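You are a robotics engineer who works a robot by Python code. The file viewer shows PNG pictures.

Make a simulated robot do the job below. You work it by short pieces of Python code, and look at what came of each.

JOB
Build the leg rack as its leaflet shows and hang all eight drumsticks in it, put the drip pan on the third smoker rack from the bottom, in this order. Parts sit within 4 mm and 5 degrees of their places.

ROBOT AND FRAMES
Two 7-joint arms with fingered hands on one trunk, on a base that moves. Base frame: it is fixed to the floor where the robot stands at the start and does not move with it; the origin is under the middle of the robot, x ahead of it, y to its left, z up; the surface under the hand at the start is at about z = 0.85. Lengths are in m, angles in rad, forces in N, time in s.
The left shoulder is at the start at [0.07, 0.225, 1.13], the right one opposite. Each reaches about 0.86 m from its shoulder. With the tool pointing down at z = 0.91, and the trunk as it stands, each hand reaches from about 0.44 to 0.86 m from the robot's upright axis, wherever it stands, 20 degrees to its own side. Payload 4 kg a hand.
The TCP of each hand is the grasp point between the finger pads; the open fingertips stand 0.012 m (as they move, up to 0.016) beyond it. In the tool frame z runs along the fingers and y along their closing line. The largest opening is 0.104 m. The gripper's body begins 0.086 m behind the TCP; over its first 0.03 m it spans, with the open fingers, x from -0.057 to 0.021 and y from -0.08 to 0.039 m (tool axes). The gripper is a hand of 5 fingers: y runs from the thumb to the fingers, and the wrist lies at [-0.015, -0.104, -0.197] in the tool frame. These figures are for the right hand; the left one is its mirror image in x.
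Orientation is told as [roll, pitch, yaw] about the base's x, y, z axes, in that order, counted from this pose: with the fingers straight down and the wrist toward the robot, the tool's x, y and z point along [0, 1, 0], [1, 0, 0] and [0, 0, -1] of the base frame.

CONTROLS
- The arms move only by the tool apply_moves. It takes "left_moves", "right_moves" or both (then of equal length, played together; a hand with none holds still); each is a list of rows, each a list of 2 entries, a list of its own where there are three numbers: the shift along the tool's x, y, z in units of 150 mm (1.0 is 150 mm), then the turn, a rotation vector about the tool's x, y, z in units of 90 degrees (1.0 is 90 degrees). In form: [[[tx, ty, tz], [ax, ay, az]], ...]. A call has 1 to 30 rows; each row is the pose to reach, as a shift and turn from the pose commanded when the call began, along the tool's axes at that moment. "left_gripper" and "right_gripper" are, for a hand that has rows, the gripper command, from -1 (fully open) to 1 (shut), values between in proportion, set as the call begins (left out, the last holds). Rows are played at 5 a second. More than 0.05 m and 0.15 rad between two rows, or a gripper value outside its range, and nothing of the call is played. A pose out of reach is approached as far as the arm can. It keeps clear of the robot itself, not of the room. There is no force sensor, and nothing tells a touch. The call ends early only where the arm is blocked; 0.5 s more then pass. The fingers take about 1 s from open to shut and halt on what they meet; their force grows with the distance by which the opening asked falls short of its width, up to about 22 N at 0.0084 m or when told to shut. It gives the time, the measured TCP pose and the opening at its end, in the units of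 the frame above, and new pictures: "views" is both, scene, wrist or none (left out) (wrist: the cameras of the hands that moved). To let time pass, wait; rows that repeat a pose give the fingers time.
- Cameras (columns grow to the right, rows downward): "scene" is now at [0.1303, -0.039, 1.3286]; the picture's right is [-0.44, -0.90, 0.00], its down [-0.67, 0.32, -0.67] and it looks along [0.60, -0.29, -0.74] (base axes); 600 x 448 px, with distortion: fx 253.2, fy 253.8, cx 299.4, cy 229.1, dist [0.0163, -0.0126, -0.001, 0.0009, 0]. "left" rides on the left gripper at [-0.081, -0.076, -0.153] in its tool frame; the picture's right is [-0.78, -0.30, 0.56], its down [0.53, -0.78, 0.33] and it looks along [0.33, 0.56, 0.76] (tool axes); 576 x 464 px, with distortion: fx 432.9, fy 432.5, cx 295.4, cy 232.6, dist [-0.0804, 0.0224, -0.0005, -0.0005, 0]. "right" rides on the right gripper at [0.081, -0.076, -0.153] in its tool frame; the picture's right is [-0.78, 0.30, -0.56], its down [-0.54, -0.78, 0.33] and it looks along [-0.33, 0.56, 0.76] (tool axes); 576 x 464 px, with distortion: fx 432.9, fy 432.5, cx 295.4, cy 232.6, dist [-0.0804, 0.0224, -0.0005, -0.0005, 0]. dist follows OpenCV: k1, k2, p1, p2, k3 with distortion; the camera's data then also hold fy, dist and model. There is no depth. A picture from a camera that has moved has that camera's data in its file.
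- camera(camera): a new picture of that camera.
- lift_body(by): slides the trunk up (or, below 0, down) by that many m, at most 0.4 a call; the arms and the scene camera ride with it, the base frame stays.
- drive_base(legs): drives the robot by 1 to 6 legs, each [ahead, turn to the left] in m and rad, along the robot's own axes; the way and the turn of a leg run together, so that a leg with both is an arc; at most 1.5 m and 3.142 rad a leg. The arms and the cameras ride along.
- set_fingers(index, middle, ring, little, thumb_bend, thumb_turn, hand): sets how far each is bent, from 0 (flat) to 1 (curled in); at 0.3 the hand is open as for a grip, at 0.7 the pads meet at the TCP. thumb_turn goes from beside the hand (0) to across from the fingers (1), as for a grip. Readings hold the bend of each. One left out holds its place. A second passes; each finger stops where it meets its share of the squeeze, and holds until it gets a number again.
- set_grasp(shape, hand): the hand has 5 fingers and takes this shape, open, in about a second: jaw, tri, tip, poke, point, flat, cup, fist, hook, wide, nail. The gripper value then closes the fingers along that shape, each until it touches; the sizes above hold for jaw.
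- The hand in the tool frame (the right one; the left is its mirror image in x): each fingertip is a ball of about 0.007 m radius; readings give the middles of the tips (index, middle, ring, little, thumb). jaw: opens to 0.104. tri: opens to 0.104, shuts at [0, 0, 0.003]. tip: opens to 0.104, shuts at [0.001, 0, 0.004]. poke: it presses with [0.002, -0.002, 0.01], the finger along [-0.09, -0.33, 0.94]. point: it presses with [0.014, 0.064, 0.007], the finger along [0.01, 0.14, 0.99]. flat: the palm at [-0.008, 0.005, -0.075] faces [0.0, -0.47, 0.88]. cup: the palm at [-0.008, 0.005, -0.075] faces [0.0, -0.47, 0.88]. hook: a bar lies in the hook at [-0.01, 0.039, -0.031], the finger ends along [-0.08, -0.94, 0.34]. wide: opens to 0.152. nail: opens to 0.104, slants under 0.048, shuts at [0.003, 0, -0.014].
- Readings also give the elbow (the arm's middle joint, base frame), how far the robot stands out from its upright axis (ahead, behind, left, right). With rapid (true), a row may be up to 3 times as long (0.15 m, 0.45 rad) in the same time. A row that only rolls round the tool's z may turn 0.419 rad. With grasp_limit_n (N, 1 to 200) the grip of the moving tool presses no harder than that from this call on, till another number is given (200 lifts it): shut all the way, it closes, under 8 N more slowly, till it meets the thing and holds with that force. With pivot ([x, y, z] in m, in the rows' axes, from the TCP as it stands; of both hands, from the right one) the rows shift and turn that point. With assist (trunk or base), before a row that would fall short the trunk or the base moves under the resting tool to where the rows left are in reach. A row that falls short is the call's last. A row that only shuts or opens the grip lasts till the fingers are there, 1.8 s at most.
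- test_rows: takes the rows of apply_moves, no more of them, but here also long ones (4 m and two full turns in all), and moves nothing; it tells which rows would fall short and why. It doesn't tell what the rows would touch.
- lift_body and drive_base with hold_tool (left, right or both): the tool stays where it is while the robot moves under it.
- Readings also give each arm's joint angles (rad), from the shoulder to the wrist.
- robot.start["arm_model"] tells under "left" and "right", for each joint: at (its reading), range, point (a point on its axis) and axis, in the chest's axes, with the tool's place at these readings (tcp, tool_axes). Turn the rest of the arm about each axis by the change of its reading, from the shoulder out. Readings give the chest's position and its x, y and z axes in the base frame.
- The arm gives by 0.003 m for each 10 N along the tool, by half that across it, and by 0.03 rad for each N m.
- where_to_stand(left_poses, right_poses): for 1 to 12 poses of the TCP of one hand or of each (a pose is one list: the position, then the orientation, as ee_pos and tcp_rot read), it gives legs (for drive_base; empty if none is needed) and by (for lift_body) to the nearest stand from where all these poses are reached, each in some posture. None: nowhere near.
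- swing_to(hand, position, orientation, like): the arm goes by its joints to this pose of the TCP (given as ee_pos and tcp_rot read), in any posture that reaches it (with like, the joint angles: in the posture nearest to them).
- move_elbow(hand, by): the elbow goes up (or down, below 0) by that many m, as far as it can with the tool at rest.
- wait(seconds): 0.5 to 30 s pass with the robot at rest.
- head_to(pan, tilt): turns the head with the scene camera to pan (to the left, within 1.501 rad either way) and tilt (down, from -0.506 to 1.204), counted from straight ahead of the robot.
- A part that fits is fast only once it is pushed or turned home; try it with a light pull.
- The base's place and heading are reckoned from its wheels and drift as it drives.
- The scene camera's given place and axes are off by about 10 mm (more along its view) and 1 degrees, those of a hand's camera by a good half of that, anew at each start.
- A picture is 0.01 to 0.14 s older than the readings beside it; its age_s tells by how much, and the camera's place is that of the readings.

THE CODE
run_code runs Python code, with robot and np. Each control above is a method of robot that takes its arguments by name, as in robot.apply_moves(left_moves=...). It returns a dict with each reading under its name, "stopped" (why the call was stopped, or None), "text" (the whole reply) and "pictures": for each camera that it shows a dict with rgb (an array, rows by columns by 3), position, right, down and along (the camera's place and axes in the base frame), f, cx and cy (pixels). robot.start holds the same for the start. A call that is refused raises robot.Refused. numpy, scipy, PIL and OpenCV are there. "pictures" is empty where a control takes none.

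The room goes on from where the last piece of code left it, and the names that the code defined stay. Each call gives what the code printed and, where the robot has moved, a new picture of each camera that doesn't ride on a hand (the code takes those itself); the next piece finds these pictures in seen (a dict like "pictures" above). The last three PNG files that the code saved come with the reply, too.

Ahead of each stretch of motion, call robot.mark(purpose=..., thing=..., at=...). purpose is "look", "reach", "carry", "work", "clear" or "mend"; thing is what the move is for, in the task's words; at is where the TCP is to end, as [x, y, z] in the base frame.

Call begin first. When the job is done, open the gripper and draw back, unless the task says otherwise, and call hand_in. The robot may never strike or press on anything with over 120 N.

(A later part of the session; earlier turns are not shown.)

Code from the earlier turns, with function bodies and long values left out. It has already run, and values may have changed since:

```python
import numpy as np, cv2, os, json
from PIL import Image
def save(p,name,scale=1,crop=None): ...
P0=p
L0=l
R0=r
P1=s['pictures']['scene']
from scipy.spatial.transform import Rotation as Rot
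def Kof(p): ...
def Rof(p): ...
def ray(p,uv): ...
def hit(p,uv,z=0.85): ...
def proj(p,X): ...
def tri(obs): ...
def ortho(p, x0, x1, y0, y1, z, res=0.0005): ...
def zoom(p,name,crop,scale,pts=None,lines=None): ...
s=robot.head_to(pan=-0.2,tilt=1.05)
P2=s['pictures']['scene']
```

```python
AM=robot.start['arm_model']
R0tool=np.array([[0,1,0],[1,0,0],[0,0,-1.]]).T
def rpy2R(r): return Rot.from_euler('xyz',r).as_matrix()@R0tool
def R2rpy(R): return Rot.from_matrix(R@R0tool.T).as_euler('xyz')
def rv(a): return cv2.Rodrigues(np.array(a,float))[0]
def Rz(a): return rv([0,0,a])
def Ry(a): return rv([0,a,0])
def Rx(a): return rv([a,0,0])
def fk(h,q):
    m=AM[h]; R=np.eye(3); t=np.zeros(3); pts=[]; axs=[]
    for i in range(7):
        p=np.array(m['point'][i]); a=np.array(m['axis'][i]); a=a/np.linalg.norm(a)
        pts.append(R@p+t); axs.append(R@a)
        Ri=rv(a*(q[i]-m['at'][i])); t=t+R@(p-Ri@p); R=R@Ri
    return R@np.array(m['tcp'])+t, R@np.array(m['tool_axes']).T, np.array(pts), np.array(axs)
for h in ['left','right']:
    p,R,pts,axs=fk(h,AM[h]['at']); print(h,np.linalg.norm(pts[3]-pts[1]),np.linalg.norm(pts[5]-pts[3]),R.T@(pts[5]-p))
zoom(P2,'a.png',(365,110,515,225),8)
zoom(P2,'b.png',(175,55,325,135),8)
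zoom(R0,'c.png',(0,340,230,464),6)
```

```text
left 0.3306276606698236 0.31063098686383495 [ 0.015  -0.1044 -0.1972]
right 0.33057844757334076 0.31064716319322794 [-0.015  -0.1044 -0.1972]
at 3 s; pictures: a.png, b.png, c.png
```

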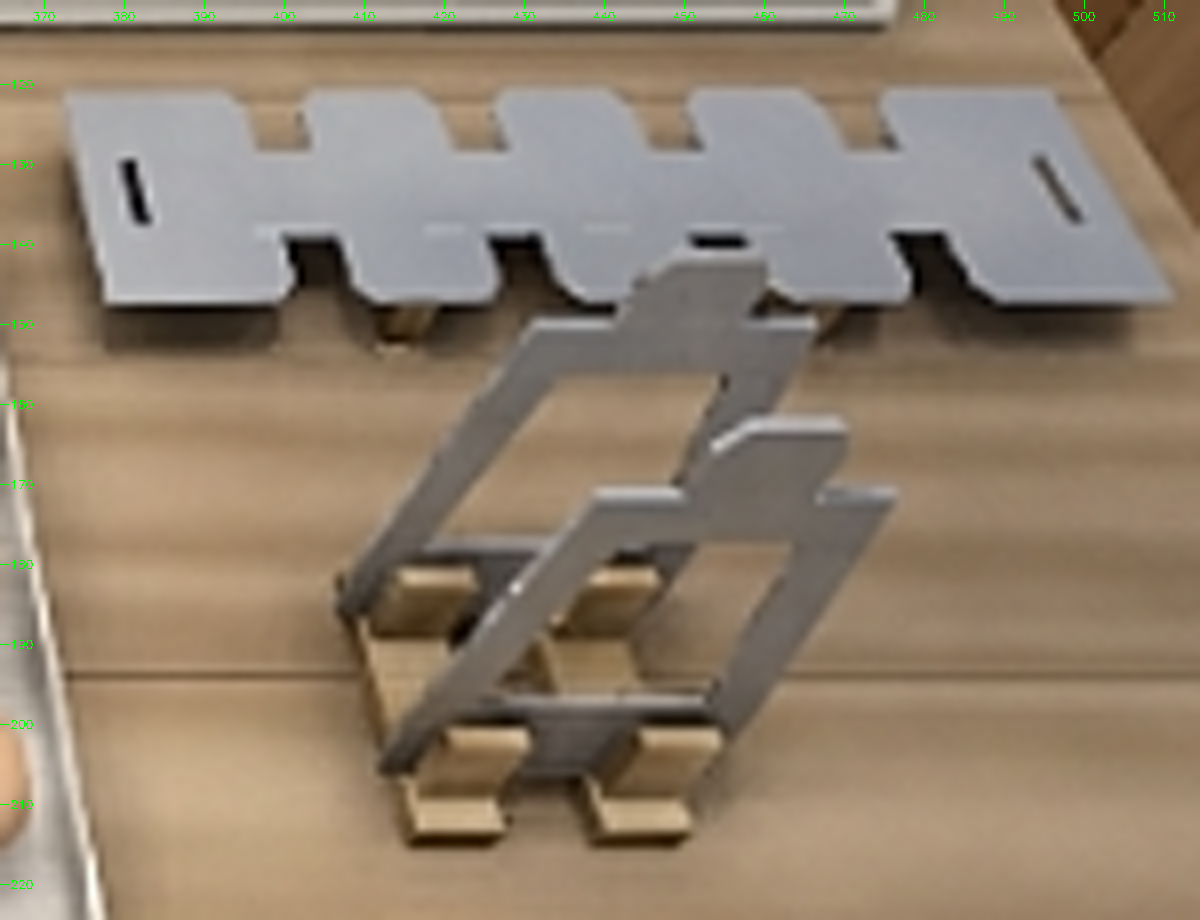

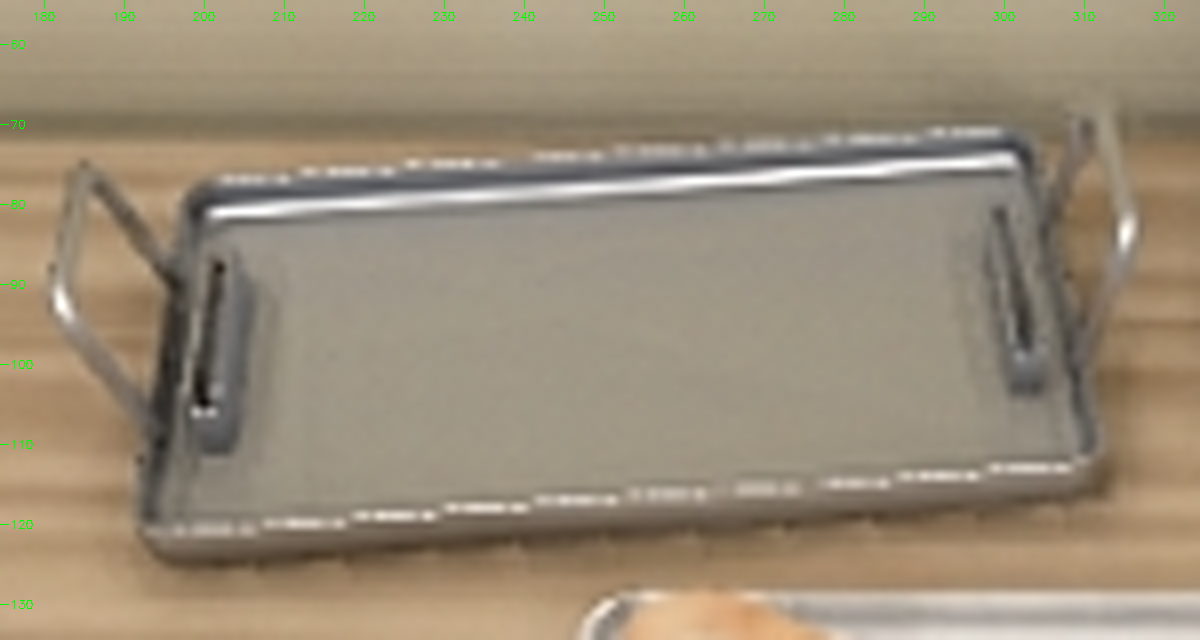

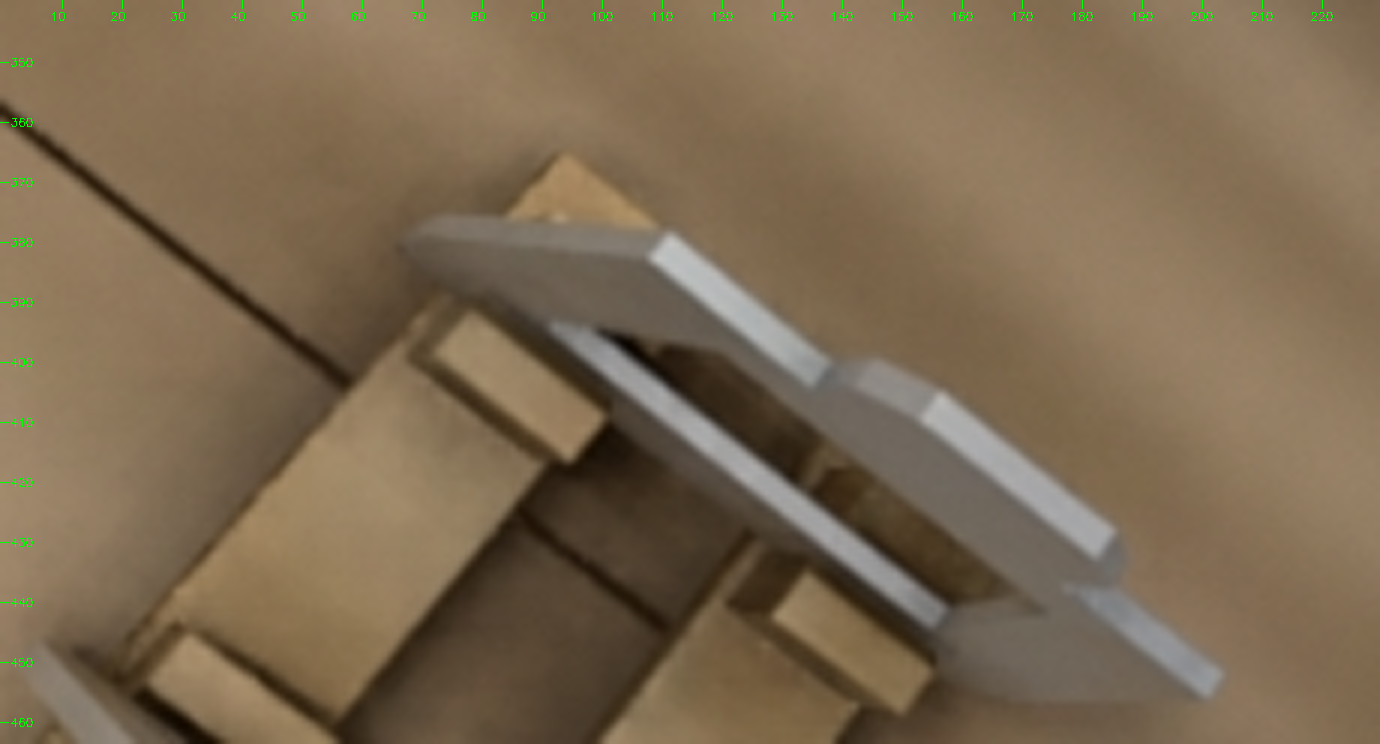

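```python
T={}
T['U_ls']=[(R0,(109.7,380.5)),(P2,(431.3,150.0)),(P0,(363.3,201.3))]
T['U_rs']=[(R0,(202.3,453.8)),(P2,(466.7,149.8)),(P0,(391.7,196.2))]
T['U_tl']=[(R0,(155,407)),(P2,(448.7,141.5))]
T['U_tr']=[(R0,(184.3,430.2)),(P2,(460,141.3))]
T['U_bl']=[(R0,(68,379)),(P2,(406.5,186))]
T['Pl_fl']=[(R0,(198,162)),(P2,(372.5,121)),(P0,(309,182))]
T['Pl_nl']=[(R0,(127.3,226.5)),(P2,(377.5,147)),(P0,(319,204.3))]
T['S_l_near']=[(L0,(356.7,180.5)),(P2,(200,106))]
T['S_l_far']=[(L0,(334.5,123.5)),(P2,(201.7,86.3))]
for k,v in T.items(): print(k,*tri(v))
print('near upright',hit(P2,(438.7,171.3),0.99),hit(P2,(476.5,171.3),0.99),hit(P2,(431.3,150),0.99),hit(P2,(466.7,149.8),0.99))
print('wall/table back',hit(P2,(180,71.5)),hit(P2,(320,71)),'front',hit(P2,(25,245)),hit(P2,(578,246)))
zoom(R0,'a.png',(110,150,400,400),4)
zoom(P2,'b.png',(230,120,385,240),8)
zoom(R0,'c.png',(0,40,150,240),5)
```

```text
U_ls [ 0.4376 -0.3422  0.9623] [array([ -3.1, -10.6]), array([2.6, 0.5]), array([0.6, 0.5])]
U_rs [ 0.4225 -0.407   0.965 ] [array([ -6.2, -12.3]), array([3.2, 0.2]), array([1.2, 0.1])]
U_tl [ 0.4324 -0.3665  0.9817] [array([ -4.2, -11.2]), array([3.6, 0.9])]
U_tr [ 0.4276 -0.3859  0.9835] [array([ -4.9, -11.1]), array([3.8, 0.7])]
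U_bl [ 0.4392 -0.3331  0.8548] [array([-1.3, -5. ]), array([1.6, 0.8])]
Pl_fl [ 0.6765 -0.3351  0.8511] [array([ 0.2, -1.5]), array([0.8, 0.1]), array([-0.3,  0.4])]
Pl_nl [ 0.5701 -0.3105  0.8576] [array([-0.2, -3.3]), array([1.4, 0.4]), array([-0.4,  0.4])]
S_l_near [0.8522 0.132  0.8427] [array([-1.8,  1.5]), array([ 1. , -0.1])]
S_l_far [0.9623 0.1254 0.8365] [array([-2.8,  2.7]), array([ 1.7, -0.4])]
near upright [ 0.3659 -0.302   0.99  ] [ 0.3532 -0.3634  0.99  ] [ 0.4146 -0.3123  0.99  ] [ 0.4024 -0.3734  0.99  ]
wall/table back [1.0335 0.1944 0.85  ] [ 0.9461 -0.2502  0.85  ] front [0.4563 0.4855 0.85  ] [ 0.2314 -0.6096  0.85  ]
at 3 s; pictures: a.png, b.png, c.png
```

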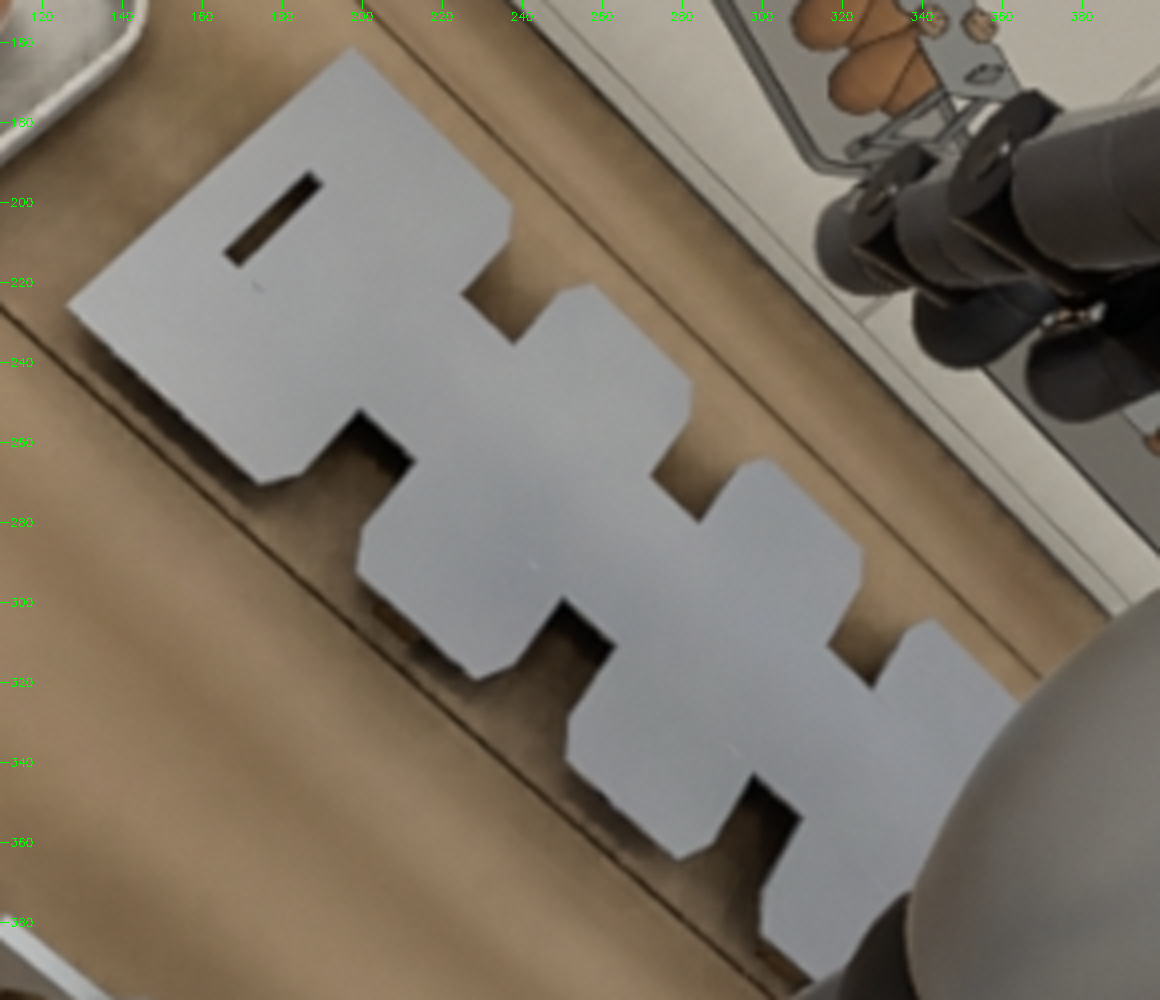

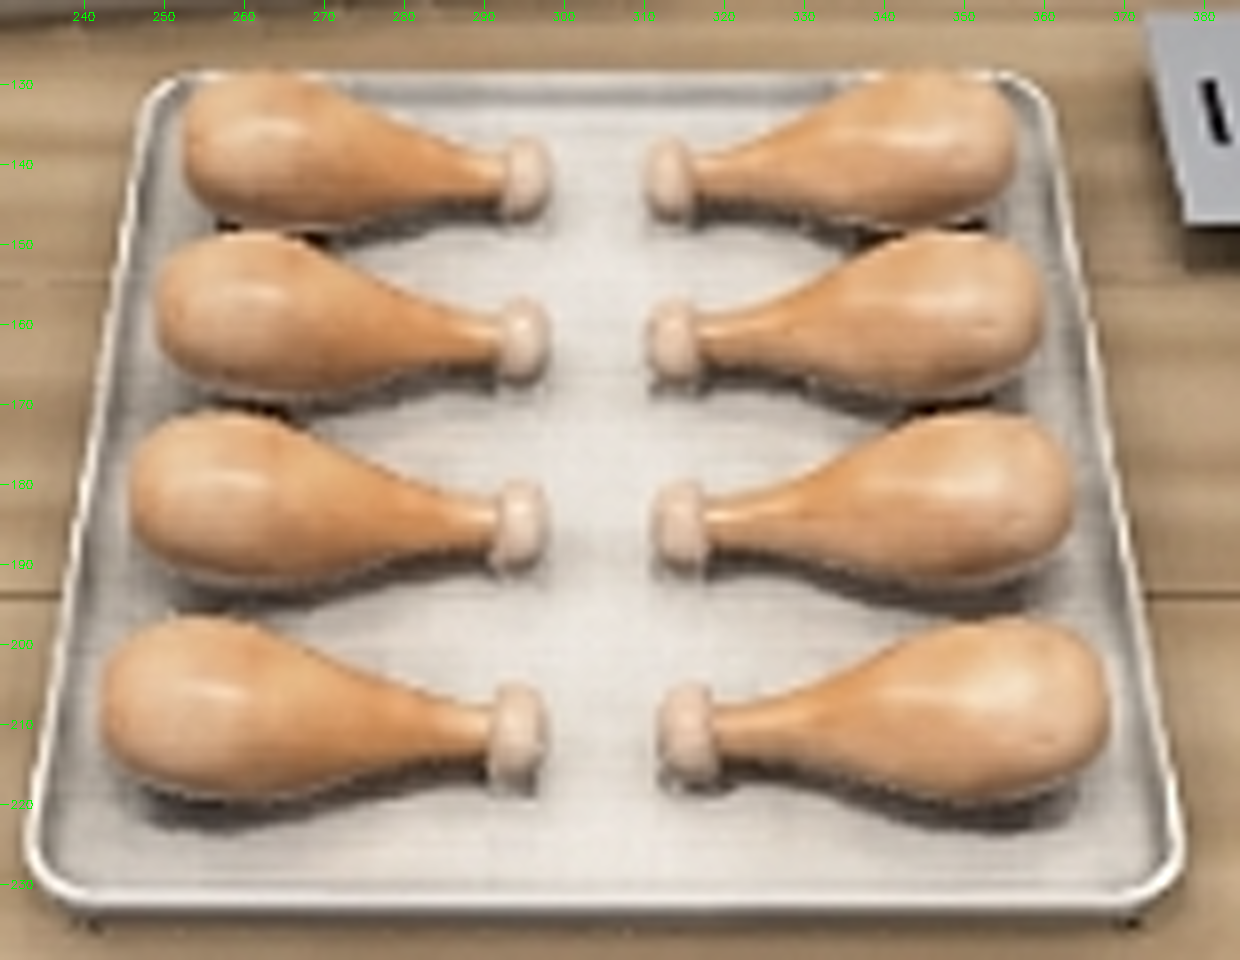

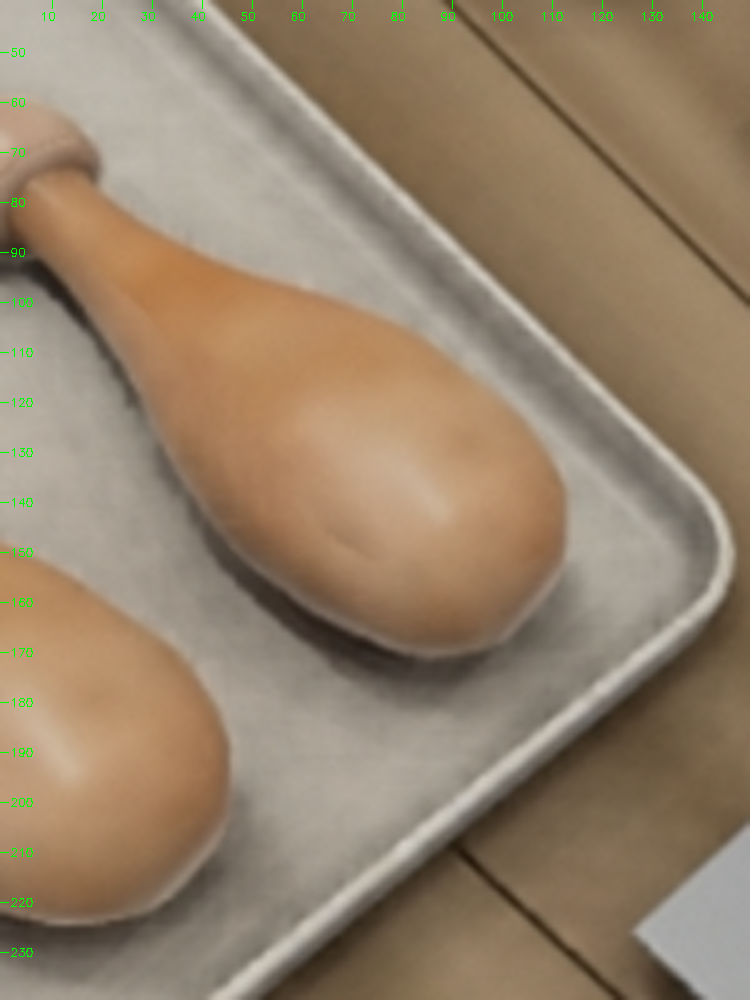

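```python
from scipy.spatial.transform import Slerp
from scipy.interpolate import CubicSpline, PchipInterpolator
ST={'r':robot.start}
ST['r']=s
def meas(h,r=None):
    r=r or ST['r']; return np.array(r[h+'_ee_pos'],float), rpy2R(r[h+'_tcp_rot'])
CMD={h:meas(h) for h in ['left','right']}
def logR(R): return Rot.from_matrix(R).as_rotvec()
def to_rows(h,poses):
    p0,Rc=CMD[h]
    return [[list(map(float,Rc.T@(p-p0)/0.15)),list(map(float,logR(Rc.T@R)/(np.pi/2)))] for p,R in poses]
def dense(start,wps,blend=0.04):
    # polyline through waypoints with rounded corners; returns arrays of p, R and a cost length
    pts=[start]+[(np.array(p,float),R) for p,R in wps]
    P=[];Q=[]
    for (pa,Ra),(pb,Rb) in zip(pts[:-1],pts[1:]):
        w=logR(Rb@Ra.T); L=max(np.linalg.norm(pb-pa),np.linalg.norm(w)*0.3,1e-4); n=max(2,int(L/0.001))
        for t in np.arange(n)/n: P.append(pa+(pb-pa)*t); Q.append(Rot.from_matrix(rv(w*t)@Ra).as_quat())
    P.append(pts[-1][0]);Q.append(Rot.from_matrix(pts[-1][1]).as_quat())
    P=np.array(P);Q=np.array(Q)
    for i in range(1,len(Q)):
        if Q[i]@Q[i-1]<0: Q[i]*=-1
    k=int(blend/0.001/2); N=len(P); Ps=P.copy();Qs=Q.copy()
    for i in range(N):
        kk=min(k,i,N-1-i); Ps[i]=P[i-kk:i+kk+1].mean(0); Qs[i]=Q[i-kk:i+kk+1].mean(0)
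    return Ps,Rot.from_quat(Qs)
def plan(h,wps,v=0.04,w=0.13,blend=0.04,n=None,acc=0.014,vend=0.008,start=None):
    P,Q=dense(start or CMD[h],wps,blend)
    dp=np.linalg.norm(np.diff(P,axis=0),axis=1); dr=(Q[1:]*Q[:-1].inv()).magnitude()
    ds=np.maximum(np.maximum(dp,dr*v/w),1e-9); S=np.r_[0,np.cumsum(ds)]; sm=(S[1:]+S[:-1])/2
    vel=np.minimum(v,np.minimum(np.sqrt(min(v,0.012)**2+2*acc*sm),np.sqrt(min(v,vend)**2+acc*(S[-1]-sm))))
    Tt=np.r_[0,np.cumsum(ds/vel)]
    n0=max(1,int(np.ceil(Tt[-1]))); n=max(n or 0,n0)
    idx=np.interp(np.arange(1,n+1)/n*Tt[-1],Tt,np.arange(len(P)))
    out=[]
    for x in idx:
        i=min(int(x),len(P)-2); f=x-i
        Ra=Q[i].as_matrix();Rb=Q[i+1].as_matrix()
        out.append((P[i]*(1-f)+P[i+1]*f, rv(logR(Rb@Ra.T)*f)@Ra))
    return out
def g_of(wd): return float(np.clip(1-2*wd/0.104,-1,1))
def brief(r,hs=('left','right')):
    print('t',r['time_s'],'stopped',r['stopped'],'chest',r['chest position'],'base',r['robot x, y, heading'])
    for h in hs:
        p,R=meas(h,r); print(' ',h,p,'err mm',np.round((p-CMD[h][0])*1000,1),'deg',np.round(np.degrees(logR(R@CMD[h][1].T)),1),'w',r[h+'_gripper_width'],'q',r[h+'_joint angles'],'elbow',r[h+'_elbow'])
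def play(poses,grip=None,views=None,quiet=False,**kw):
    # poses: dict hand -> list of poses (equal length)
    n=len(next(iter(poses.values()))); i=0
    nch=int(np.ceil(n/30)); ch=int(np.ceil(n/nch))
    while i<n:
        a={}
        for h,ps in poses.items():
            a[h+'_moves']=to_rows(h,ps[i:i+ch])
            if grip and h in grip and i==0: a[h+'_gripper']=grip[h]
        if views and i+ch>=n: a['views']=views
        r=robot.apply_moves(**a,**kw); ST['r']=r
        for h,ps in poses.items(): CMD[h]=ps[i:i+ch][-1]
        if r['stopped']:
            print('STOPPED',r['text']); break
        i+=ch
    if not quiet: brief(r,list(poses))
    return r
def go(h,wps,grip=None,views=None,limit=None,quiet=False,**kw):
    ex={} if limit is None else {'grasp_limit_n':limit}
    return play({h:plan(h,wps,**kw)},None if grip is None else {h:grip},views,quiet,**ex)
def go2(wl,wr,grip=None,views=None,**kw):
    n=max(len(plan('left',wl,**kw)),len(plan('right',wr,**kw)))
    return play({'left':plan('left',wl,n=n,**kw),'right':plan('right',wr,n=n,**kw)},grip,views)
def test(h,wps,**kw):
    ps=plan(h,wps,**kw); n=len(ps)
    if n>30: ps=[ps[i] for i in np.round(np.linspace(0,n-1,30)).astype(int)]
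    r=robot.test_rows(**{h+'_moves':to_rows(h,ps)}); print(h,n,'rows:',r['text']); return r
def pose6(p,R): return [float(x) for x in list(p)+list(R2rpy(R))]
d=np.radians
def RR(yaw,lean=0,pitch=0):
    # lean>0: wrist goes toward the tool's +x side; pitch>0: wrist goes toward the thumb side
    return Rz(d(yaw))@R0tool@Ry(-d(lean))@Rx(-d(pitch))
print(RR(0,20)@[0,0,-1],RR(0,0,20)@[0,0,-1])
test('right',[([0.43,-0.375,1.02],RR(-12,-20)),([0.43,-0.375,0.97],RR(-12,-20))])
test('left',[([0.37,-0.365,1.05],RR(-12,20)),([0.37,-0.365,0.97],RR(-12,20))])
print(robot.where_to_stand(left_poses=[pose6([0.90,0.128,0.97],RR(85,20)),pose6([0.90,0.128,1.02],RR(85,20))],right_poses=[pose6([0.875,-0.175,0.97],RR(-95,-20))])['text'])
```

```text
[0.     0.342  0.9397] [-0.342   0.      0.9397]
right 7 rows: every row is in reach
right fingertips at the last pose, as now bent (base frame): [[0.488, -0.38, 0.969], [0.486, -0.395, 0.963], [0.482, -0.412, 0.961], [0.476, -0.432, 0.973], [0.372, -0.362, 0.968]]
left 18 rows: left hand would fall short: row 13, 14, 15, 16, 17, 18 (row 13: the arm would meet the robot's body; short by 0.016 m and 0.017 rad; no clear posture reaches the last pose from here; it does with the tool turned by [-0.506, 0.105, 0.0] rad about the base axes; with assist the robot looks for a place from which the rows are in reach)
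left fingertips at the last pose, as now bent (base frame): [[0.425, -0.384, 0.97], [0.429, -0.369, 0.963], [0.434, -0.352, 0.961], [0.435, -0.331, 0.974], [0.312, -0.354, 0.969]]
legs: [[0.3, 0.0]]
by: 0.0
at 3 s; pictures: scene
```

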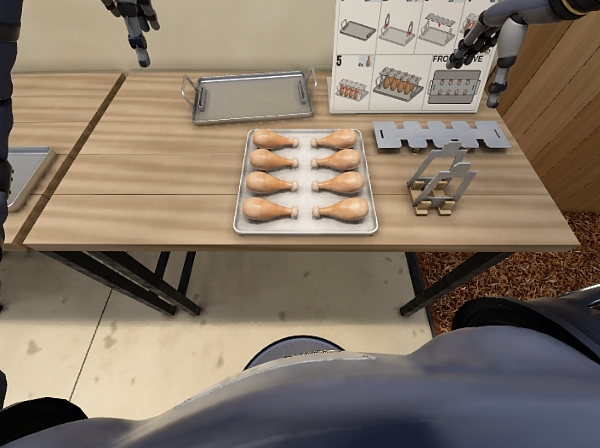

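```python
def ik(h,p,R,base=(0.004,0,0),cz=1.13,q0=None,tries=12,seed=0):
    Rb=Rz(base[2]); pc=Rb.T@(np.array(p)-[base[0],base[1],cz]); Rc=Rb.T@R
    rg=np.array(AM[h]['range']); lo=rg[:,0]+0.03; hi=rg[:,1]-0.03
    rng=np.random.default_rng(seed); sols=[]
    for t in range(tries):
        q=np.clip(np.array(q0,float),lo,hi) if (q0 is not None and t==0) else rng.uniform(lo,hi)*0.7+0.3*(lo+hi)/2
        for it in range(60):
            pp,RRr,pts,axs=fk(h,q); e=np.r_[pc-pp,0.3*logR(Rc@RRr.T)]
            if np.linalg.norm(e)<3e-4: sols.append((q.copy(),Rb@pts[3]+[base[0],base[1],cz])); break
            J=np.vstack([np.cross(axs,pp-pts).T,0.3*axs.T])
            dq=J.T@np.linalg.solve(J@J.T+1e-4*np.eye(6),e)
            free=~(((q<=lo)&(dq<0))|((q>=hi)&(dq>0)))
            if not free.all():
                J=J*free; dq=J.T@np.linalg.solve(J@J.T+1e-4*np.eye(6),e)
            q=np.clip(q+dq*min(1,0.5/np.abs(dq).max()),lo,hi)
    return sols
def wts(**k):
    r=robot.where_to_stand(**k); return r['text'].replace('\n',' ')
for lean in [20,30,40,50]:
    print(lean,'L',wts(left_poses=[pose6([0.90,0.128,0.97],RR(85,lean))]),'| R',wts(right_poses=[pose6([0.875,-0.175,0.97],RR(-95,-lean))]),'| R at left socket',wts(right_poses=[pose6([0.90,0.128,0.97],RR(85,lean))]))
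for lean in [30,40,50]:
    test('left',[([0.43,-0.375,1.05],RR(-12,lean)),([0.43,-0.375,0.97],RR(-12,lean))])
```

```text
20 L legs: [[0.3, 0.0]] by: 0.0 | R legs: [[0.0, 0.321], [0.2372, 0.0], [0.0, -0.321]] by: 0.0 | R at left socket legs: [[0.0, 0.244], [0.3092, 0.0], [0.0, -0.244]] by: 0.0
30 L legs: [[0.0, -0.321], [0.2372, 0.0], [0.0, 0.321]] by: 0.0 | R legs: [[0.225, 0.0]] by: 0.0 | R at left socket legs: [[0.3, 0.0]] by: 0.0
40 L legs: [[0.225, 0.0]] by: 0.0 | R legs: [[0.225, 0.0]] by: 0.0 | R at left socket legs: [[0.0, 0.321], [0.2372, 0.0], [0.0, -0.321]] by: 0.0
50 L legs: [[0.0, -0.785], [0.2121, 0.0], [0.0, 0.785]] by: 0.0 | R legs: [[0.0, 0.464], [0.1677, 0.0], [0.0, -0.464]] by: 0.0 | R at left socket legs: [[0.0, 0.321], [0.2372, 0.0], [0.0, -0.321]] by: 0.0
left 18 rows: left hand would fall short: row 14, 15, 16, 17, 18 (row 14: the arm would meet the robot's body; short by 0.018 m and 0.017 rad; no clear posture reaches the last pose from here; it does with the tool turned by [-0.262, 0.052, 0.0] rad about the base axes; with assist the robot looks for a place from which the rows are in reach)
left fingertips at the last pose, as now bent (base frame): [[0.485, -0.394, 0.971], [0.489, -0.38, 0.962], [0.493, -0.364, 0.957], [0.495, -0.342, 0.966], [0.372, -0.364, 0.969]]
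left 18 rows: every row is in reach
left fingertips at the last pose, as now bent (base frame): [[0.485, -0.394, 0.972], [0.489, -0.382, 0.96], [0.493, -0.367, 0.953], [0.495, -0.343, 0.958], [0.372, -0.365, 0.969]]
left 18 rows: every row is in reach
left fingertips at the last pose, as now bent (base frame): [[0.485, -0.394, 0.973], [0.488, -0.384, 0.96], [0.492, -0.37, 0.949], [0.494, -0.346, 0.95], [0.372, -0.365, 0.969]]
at 3 s; pictures: scene
```

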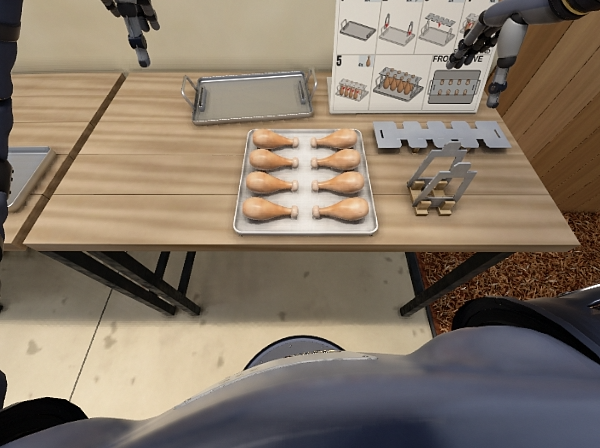

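```python
test('left',[([0.6,0.2,1.05],RR(60,30)),([0.72,0.128,1.02],RR(85,40)),([0.72,0.128,0.96],RR(85,40))])
test('right',[([0.6,-0.25,1.05],RR(-60,-30)),([0.695,-0.175,1.02],RR(-95,-30)),([0.695,-0.175,0.96],RR(-95,-30))])
robot.mark(purpose='reach',thing='leg rack uprights',at=[0.37,-0.365,0.97])
r=robot.set_grasp(shape='tri',hand='right')
r=robot.set_grasp(shape='tri',hand='left'); ST['r']=r
print(r['text'])
R1=robot.camera(camera='right')['pictures']['right']; save(R1,'r.png',2)
S=robot.camera(camera='scene')['pictures']['scene']; zoom(S,'a.png',(420,0,600,130),6)
```

```text
left 17 rows: every row is in reach
left fingertips at the last pose, as now bent (base frame): [[0.73, 0.185, 0.962], [0.718, 0.187, 0.95], [0.703, 0.189, 0.943], [0.679, 0.189, 0.947], [0.715, 0.069, 0.959]]
right 18 rows: right hand would fall short: row 13, 14, 15, 16, 17, 18 (row 13: joint 1, 2 at its end (1 is at the shoulder); short by 0.02 m and 0.087 rad; another posture of the arm reaches the last pose; with assist the robot looks for a place from which the rows are in reach)
right fingertips at the last pose, as now bent (base frame): [[0.696, -0.232, 0.96], [0.682, -0.232, 0.951], [0.665, -0.231, 0.946], [0.643, -0.227, 0.955], [0.701, -0.115, 0.958]]
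time_s: 5.0
left_ee_pos: [0.5989, 0.1235, 1.1273]
left_tcp_rot: [0.0, 0.0, -0.001]
left_gripper_width: 0.1023
left_shape: tri
left_bend: [0.31, 0.3, 0.94, 0.93, 0.3, 0.97]
left_fingertips: [[-0.0084, 0.0584, 0.0027], [0.0096, 0.0585, 0.0039], [0.0253, -0.0068, -0.0532], [0.0363, -0.0088, -0.0579], [0.0002, -0.0588, 0.0019]]
left_joint angles: [1.442, 0.354, -0.723, 1.602, 0.794, -1.977, 0.757]
left_elbow: [0.3839, 0.326, 1.1032]
right_ee_pos: [0.4733, -0.3859, 1.0729]
right_tcp_rot: [0.0, -0.001, -0.002]
right_gripper_width: 0.1021
right_shape: tri
right_bend: [0.31, 0.3, 0.95, 0.96, 0.3, 0.97]
right_fingertips: [[0.008, 0.0578, 0.0028], [-0.0092, 0.0593, 0.0043], [-0.0251, -0.0065, -0.0551], [-0.0359, -0.0089, -0.0615], [0.0002, -0.0603, 0.0023]]
right_joint angles: [0.021, 1.953, 0.192, 2.023, 1.67, -1.026, 0.581]
right_elbow: [0.0869, -0.5266, 1.2581]
trunk travel left (down, up): [-0.625, 0.315]
robot x, y, heading: [0.0041, 0.0006, -0.002]
stands out: [0.674, 0.27, 0.405, 0.607]
chest position: [0.0007, 0.0006, 1.1302]
chest axes: [[1.0, 0.0, -0.0001], [0.0, 1.0, 0.0001], [0.0001, -0.0001, 1.0]]
head pan, tilt: [-0.201, 1.049]
at 5 s; pictures: scene, r.png, a.png
```

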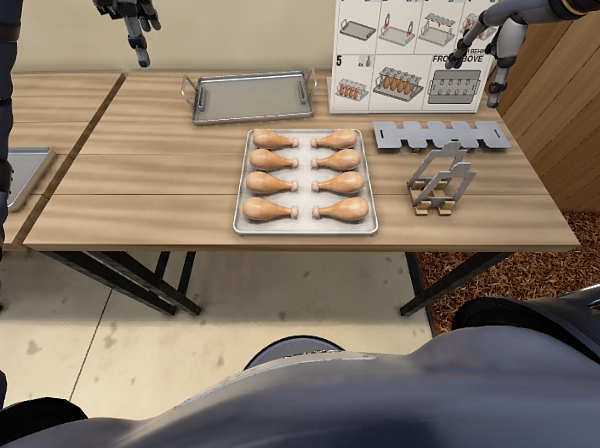

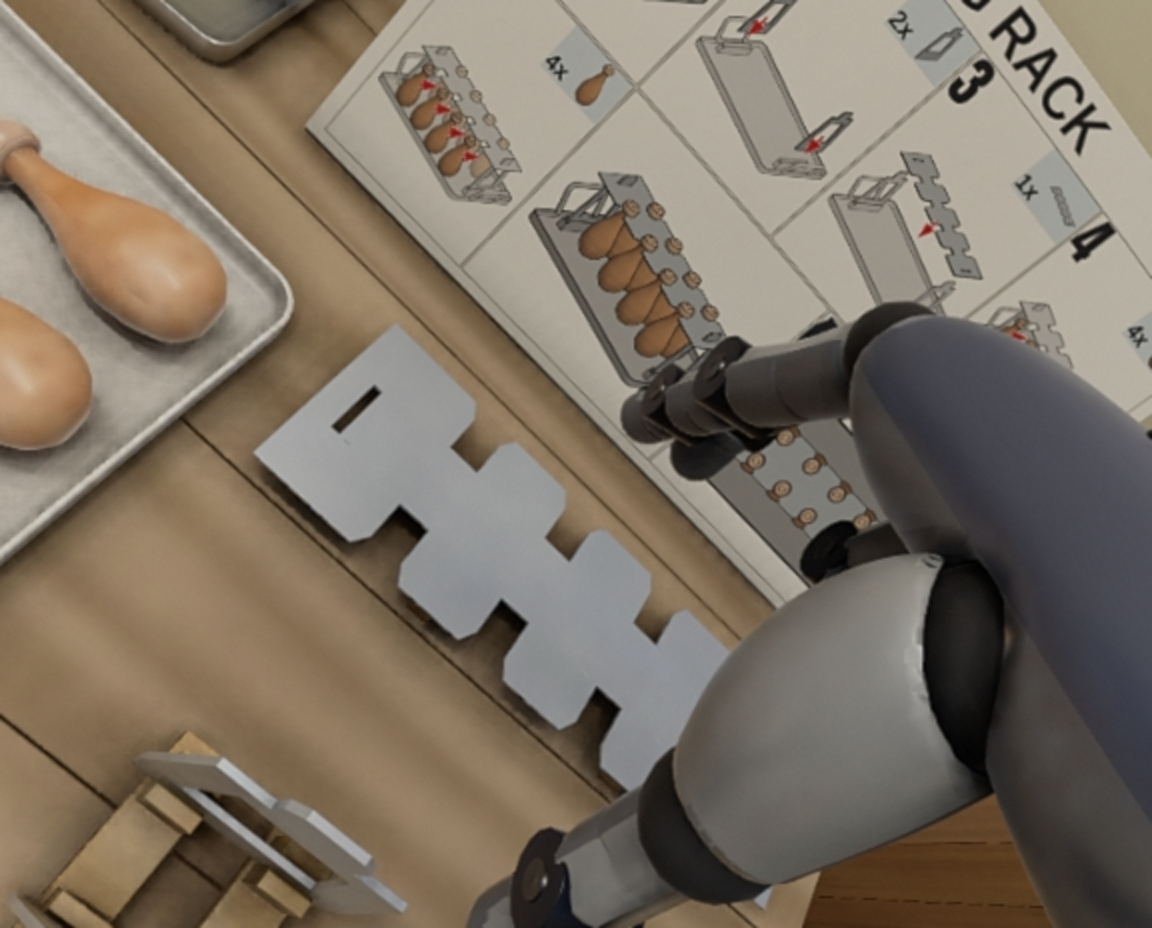

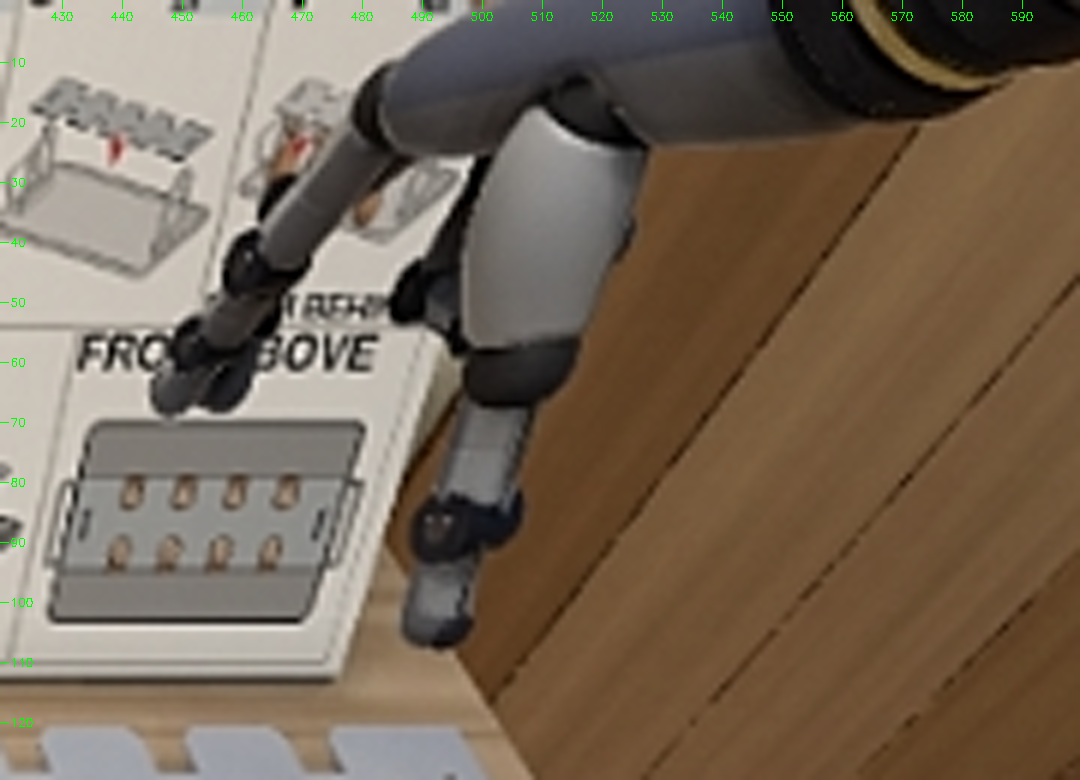

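```python
def show_ik(h,p,R,**k):
    ss=ik(h,p,R,**k); ss.sort(key=lambda s:s[1][2])
    print(h,np.array(p),len(ss))
    for q,e in ss: print('   ',np.round(q,2),np.round(e,2))
    return ss
show_ik('right',[0.37,-0.365,1.03],RR(-12,-30),tries=25)
show_ik('right',[0.695,-0.175,0.97],RR(-95,-30),tries=15)
show_ik('left',[0.72,0.128,0.97],RR(85,40),tries=15)
```

```text
right [ 0.37  -0.365  1.03 ] 19
    [ 0.1   0.81  0.82  2.32  1.41 -1.9   0.73] [ 0.11 -0.47  0.91]
    [ 0.09  0.81  0.83  2.33  1.41 -1.88  0.73] [ 0.11 -0.47  0.92]
    [ 0.06  0.83  0.84  2.32  1.42 -1.86  0.73] [ 0.1  -0.48  0.92]
    [-0.01  0.87  0.86  2.32 -1.69  1.79 -2.4 ] [ 0.08 -0.49  0.93]
    [-0.07  0.9   0.88  2.32 -1.67  1.74 -2.39] [ 0.07 -0.49  0.94]
    [-0.21  0.97  0.93  2.32  1.51 -1.63  0.76] [ 0.05 -0.51  0.96]
    [ 2.88  2.15 -2.18  2.32 -1.62  1.59 -2.38] [ 0.04 -0.51  0.97]
    [ 2.86  2.15 -2.17  2.32 -1.61  1.58 -2.38] [ 0.04 -0.51  0.97]
    [-0.41  1.04  1.04  2.32 -1.58  1.5  -2.38] [ 0.02 -0.52  0.99]
    [-0.44  1.05  1.06  2.32  1.57 -1.47  0.76] [ 0.02 -0.52  0.99]
    [-0.75  1.11  1.25  2.32 -1.51  1.31 -2.38] [-0.01 -0.53  1.03]
    [ 2.37  2.02 -1.87  2.32  1.63 -1.3   0.76] [-0.01 -0.53  1.04]
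    [ 1.89  2.   -1.55  2.32  1.72 -1.09  0.73] [-0.04 -0.53  1.09]
    [ 1.25  2.07 -1.11  2.32 -1.26  0.78 -2.5 ] [-0.06 -0.52  1.18]
    [ 1.11  2.1  -1.04  2.32  1.94 -0.71  0.61] [-0.06 -0.52  1.21]
    [ 2.   -0.2   1.62  2.32 -1.39 -1.94 -1.65] [ 0.37 -0.18  1.26]
    [ 0.5   2.41 -0.8   2.32  2.8  -0.33 -0.15] [-0.03 -0.46  1.34]
    [ 2.38 -0.13  1.88  2.32 -1.54 -1.54 -1.69] [ 0.31 -0.2   1.36]
    [ 2.94  0.16  2.21  2.32 -1.82 -0.88 -1.61] [ 0.15 -0.29  1.44]
right [ 0.695 -0.175  0.97 ] 7
    [ 0.95 -0.34 -0.05  1.24 -0.97 -1.81  1.67] [ 0.34 -0.12  0.96]
    [ 0.95 -0.35 -0.03  1.24 -1.   -1.8   1.67] [ 0.34 -0.11  0.96]
    [ 0.95 -0.35 -0.03  1.24 -1.   -1.8   1.66] [ 0.34 -0.11  0.97]
    [ 0.98 -0.15 -0.32  1.24  2.48  1.96 -1.32] [ 0.36 -0.17  0.97]
    [ 0.94 -0.36 -0.02  1.24 -1.01 -1.79  1.66] [ 0.34 -0.11  0.97]
    [ 1.55  0.29 -1.52  1.24 -2.37  1.91 -0.51] [ 0.4  -0.3   1.12]
    [ 1.75  0.27 -1.86  1.24  1.08 -1.75  2.76] [ 0.39 -0.29  1.18]
left [0.72  0.128 0.97 ] 8
    [ 0.87 -0.32 -0.18  1.3  -0.86 -1.64  1.75] [0.33 0.12 0.94]
    [ 0.87 -0.33 -0.16  1.3  -0.87 -1.63  1.74] [0.32 0.11 0.94]
    [ 0.87 -0.33 -0.16  1.3  -0.88 -1.63  1.74] [0.32 0.11 0.94]
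    [ 0.86 -0.36 -0.13  1.3  -0.91 -1.61  1.72] [0.32 0.11 0.94]
    [ 0.86 -0.36 -0.12  1.3  -0.92 -1.6   1.72] [0.32 0.11 0.94]
    [ 0.99 -0.02 -0.61  1.3   2.77  1.84 -1.11] [0.36 0.21 0.96]
    [ 1.36  0.24 -1.3   1.3  -2.76  1.83 -0.62] [0.39 0.29 1.07]
    [ 1.62  0.26 -1.71  1.3   0.76 -1.69  2.75] [0.4  0.29 1.14]
at 5 s; pictures: none, as the robot has not moved
```

```python
pg=np.array([0.377,-0.375,1.04]); Rg=RR(-12,-35)
ss=ik('right',pg,Rg,q0=[-0.21,0.97,0.93,2.32,1.51,-1.63,0.76],tries=1); qg=ss[0][0]; print(ss)
qa=np.array(ST['r']['right_joint angles'])
for t in np.linspace(0,1,9):
    p,R,pts,_=fk('right',qa+(qg-qa)*t); print(np.round(t,2),p+[0,0,1.13],np.round(np.degrees(R2rpy(R))),pts[3]+[0,0,1.13])
test('right',[(pg,Rg)])
```

```text
[(array([-0.1855,  0.955 ,  0.9444,  2.2505,  1.5614, -1.6149,  0.7349]), array([ 0.0526, -0.5037,  0.9537]))]
0.0 [ 0.473  -0.3852  1.0729] [-0.  0.  0.] [ 0.0867 -0.5296  1.2572]
0.12 [ 0.4657 -0.3673  1.0684] [5. 0. 1.] [ 0.0894 -0.5425  1.2196]
0.25 [ 0.4568 -0.3549  1.0664] [ 9. -0.  1.] [ 0.0899 -0.551   1.1806]
0.38 [ 0.4465 -0.348   1.0656] [14. -1.  1.] [ 0.0882 -0.5548  1.1409]
0.5 [ 0.4349 -0.3462  1.0646] [18. -1.  0.] [ 0.0843 -0.5539  1.1011]
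0.62 [ 0.422  -0.349   1.0624] [23. -2. -2.] [ 0.0782 -0.5483  1.0619]
0.75 [ 0.4076 -0.3554  1.058 ] [27. -2. -5.] [ 0.0701 -0.5379  1.0238]
0.88 [ 0.3913 -0.3645  1.0506] [31. -1. -8.] [ 0.0602 -0.523   0.9875]
1.0 [ 0.373 -0.375  1.04 ] [ 35.  -0. -12.] [ 0.0486 -0.5037  0.9537]
right 8 rows: every row is in reach
right fingertips at the last pose, as now bent (base frame): [[0.435, -0.379, 1.042], [0.434, -0.392, 1.032], [0.359, -0.425, 1.072], [0.355, -0.436, 1.07], [0.319, -0.361, 1.039]]
at 5 s; pictures: scene
```

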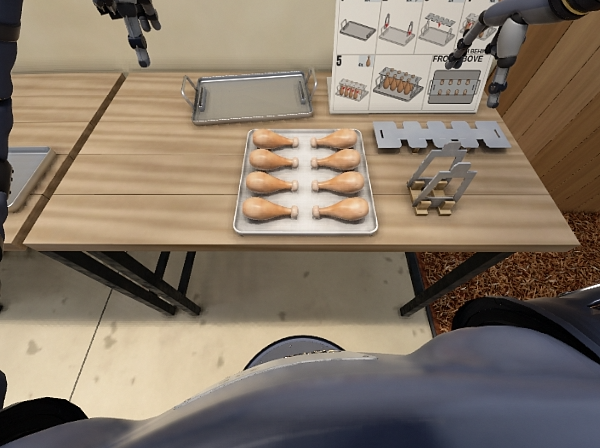

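```python
def cam(c):
    p=robot.camera(camera=c)['pictures'][c]; p['name']=c; p['stand']=STAND; p['r']=ST['r']; return p
STAND=0
for p_,n_ in [(P0,'scene'),(P1,'scene'),(P2,'scene'),(R0,'right'),(R1,'right'),(L0,'left')]: p_['name']=n_; p_['stand']=0
robot.mark(purpose='reach',thing='near upright',at=[0.377,-0.364,0.968])
r=robot.swing_to(hand='right',position=list(pg),orientation=list(R2rpy(Rg)),like=list(qg)); ST['r']=r
CMD['right']=(pg,Rg); brief(r)
R2=cam('right'); save(R2,'r.png',2); P3=cam('scene')
```

```text
t 7.3 stopped None chest [0.0009, 0.0007, 1.1307] base [0.0041, 0.0006, -0.002]
  left [0.5993 0.1235 1.1271] err mm [ 0.3  0.  -0.2] deg [0. 0. 0.] w 0.1023 q [1.442, 0.354, -0.723, 1.602, 0.792, -1.977, 0.757] elbow [0.3839, 0.326, 1.1032]
  right [ 0.3771 -0.3745  1.0393] err mm [ 0.1  0.5 -0.7] deg [ 0.2 -0.2 -0.1] w 0.1021 q [-0.569, 1.08, 1.133, 2.246, 1.656, -1.353, 0.726] elbow [-0.0007, -0.5271, 1.0074]
at 7 s; pictures: scene, r.png
```

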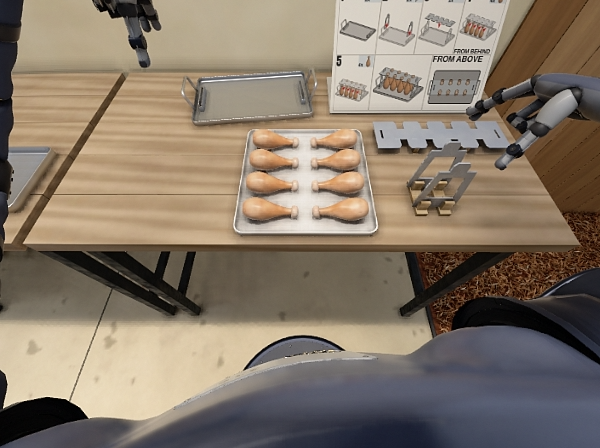

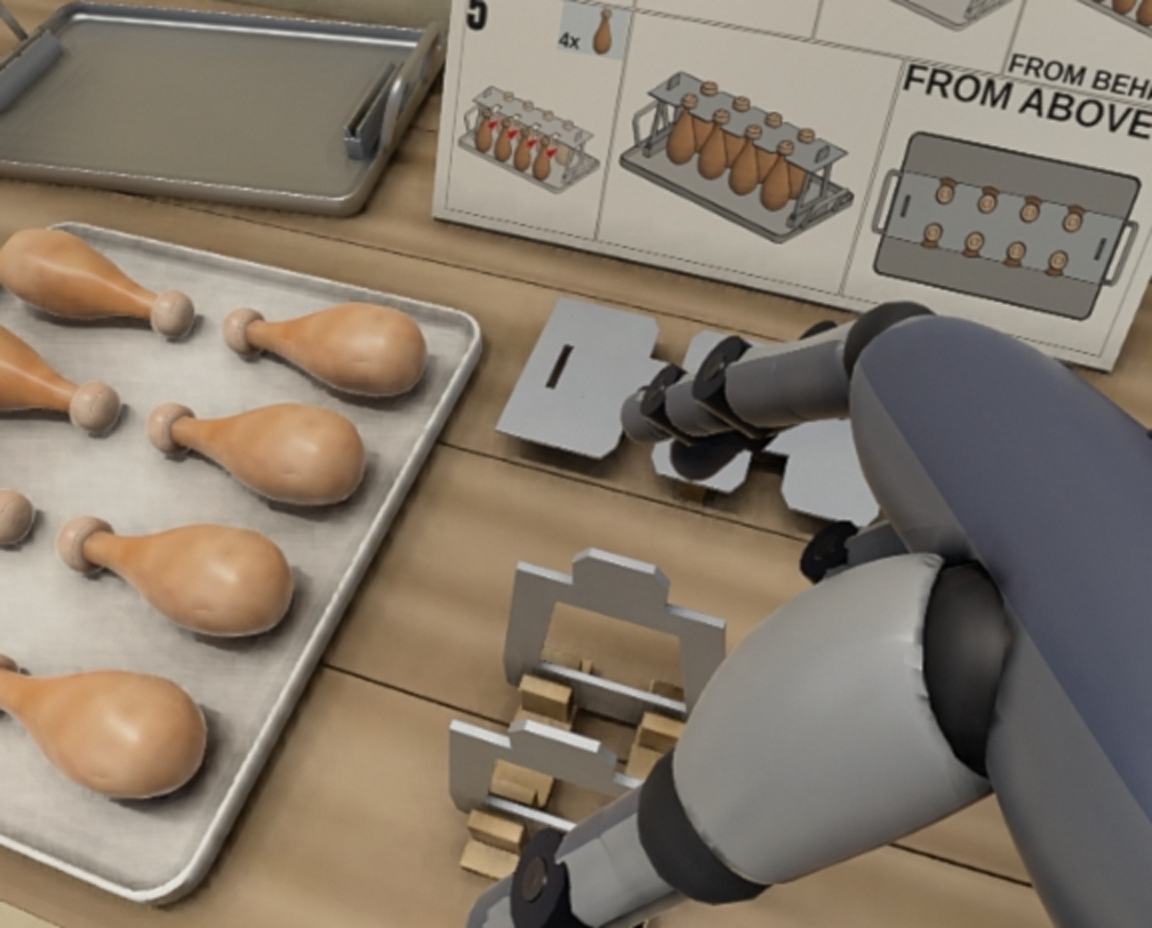

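```python
zoom(R2,'a.png',(210,260,380,450),6)
zoom(R2,'b.png',(200,90,450,280),5)
zoom(R2,'c.png',(0,0,240,130),5)
```

```text
at 7 s; pictures: a.png, b.png, c.png
```

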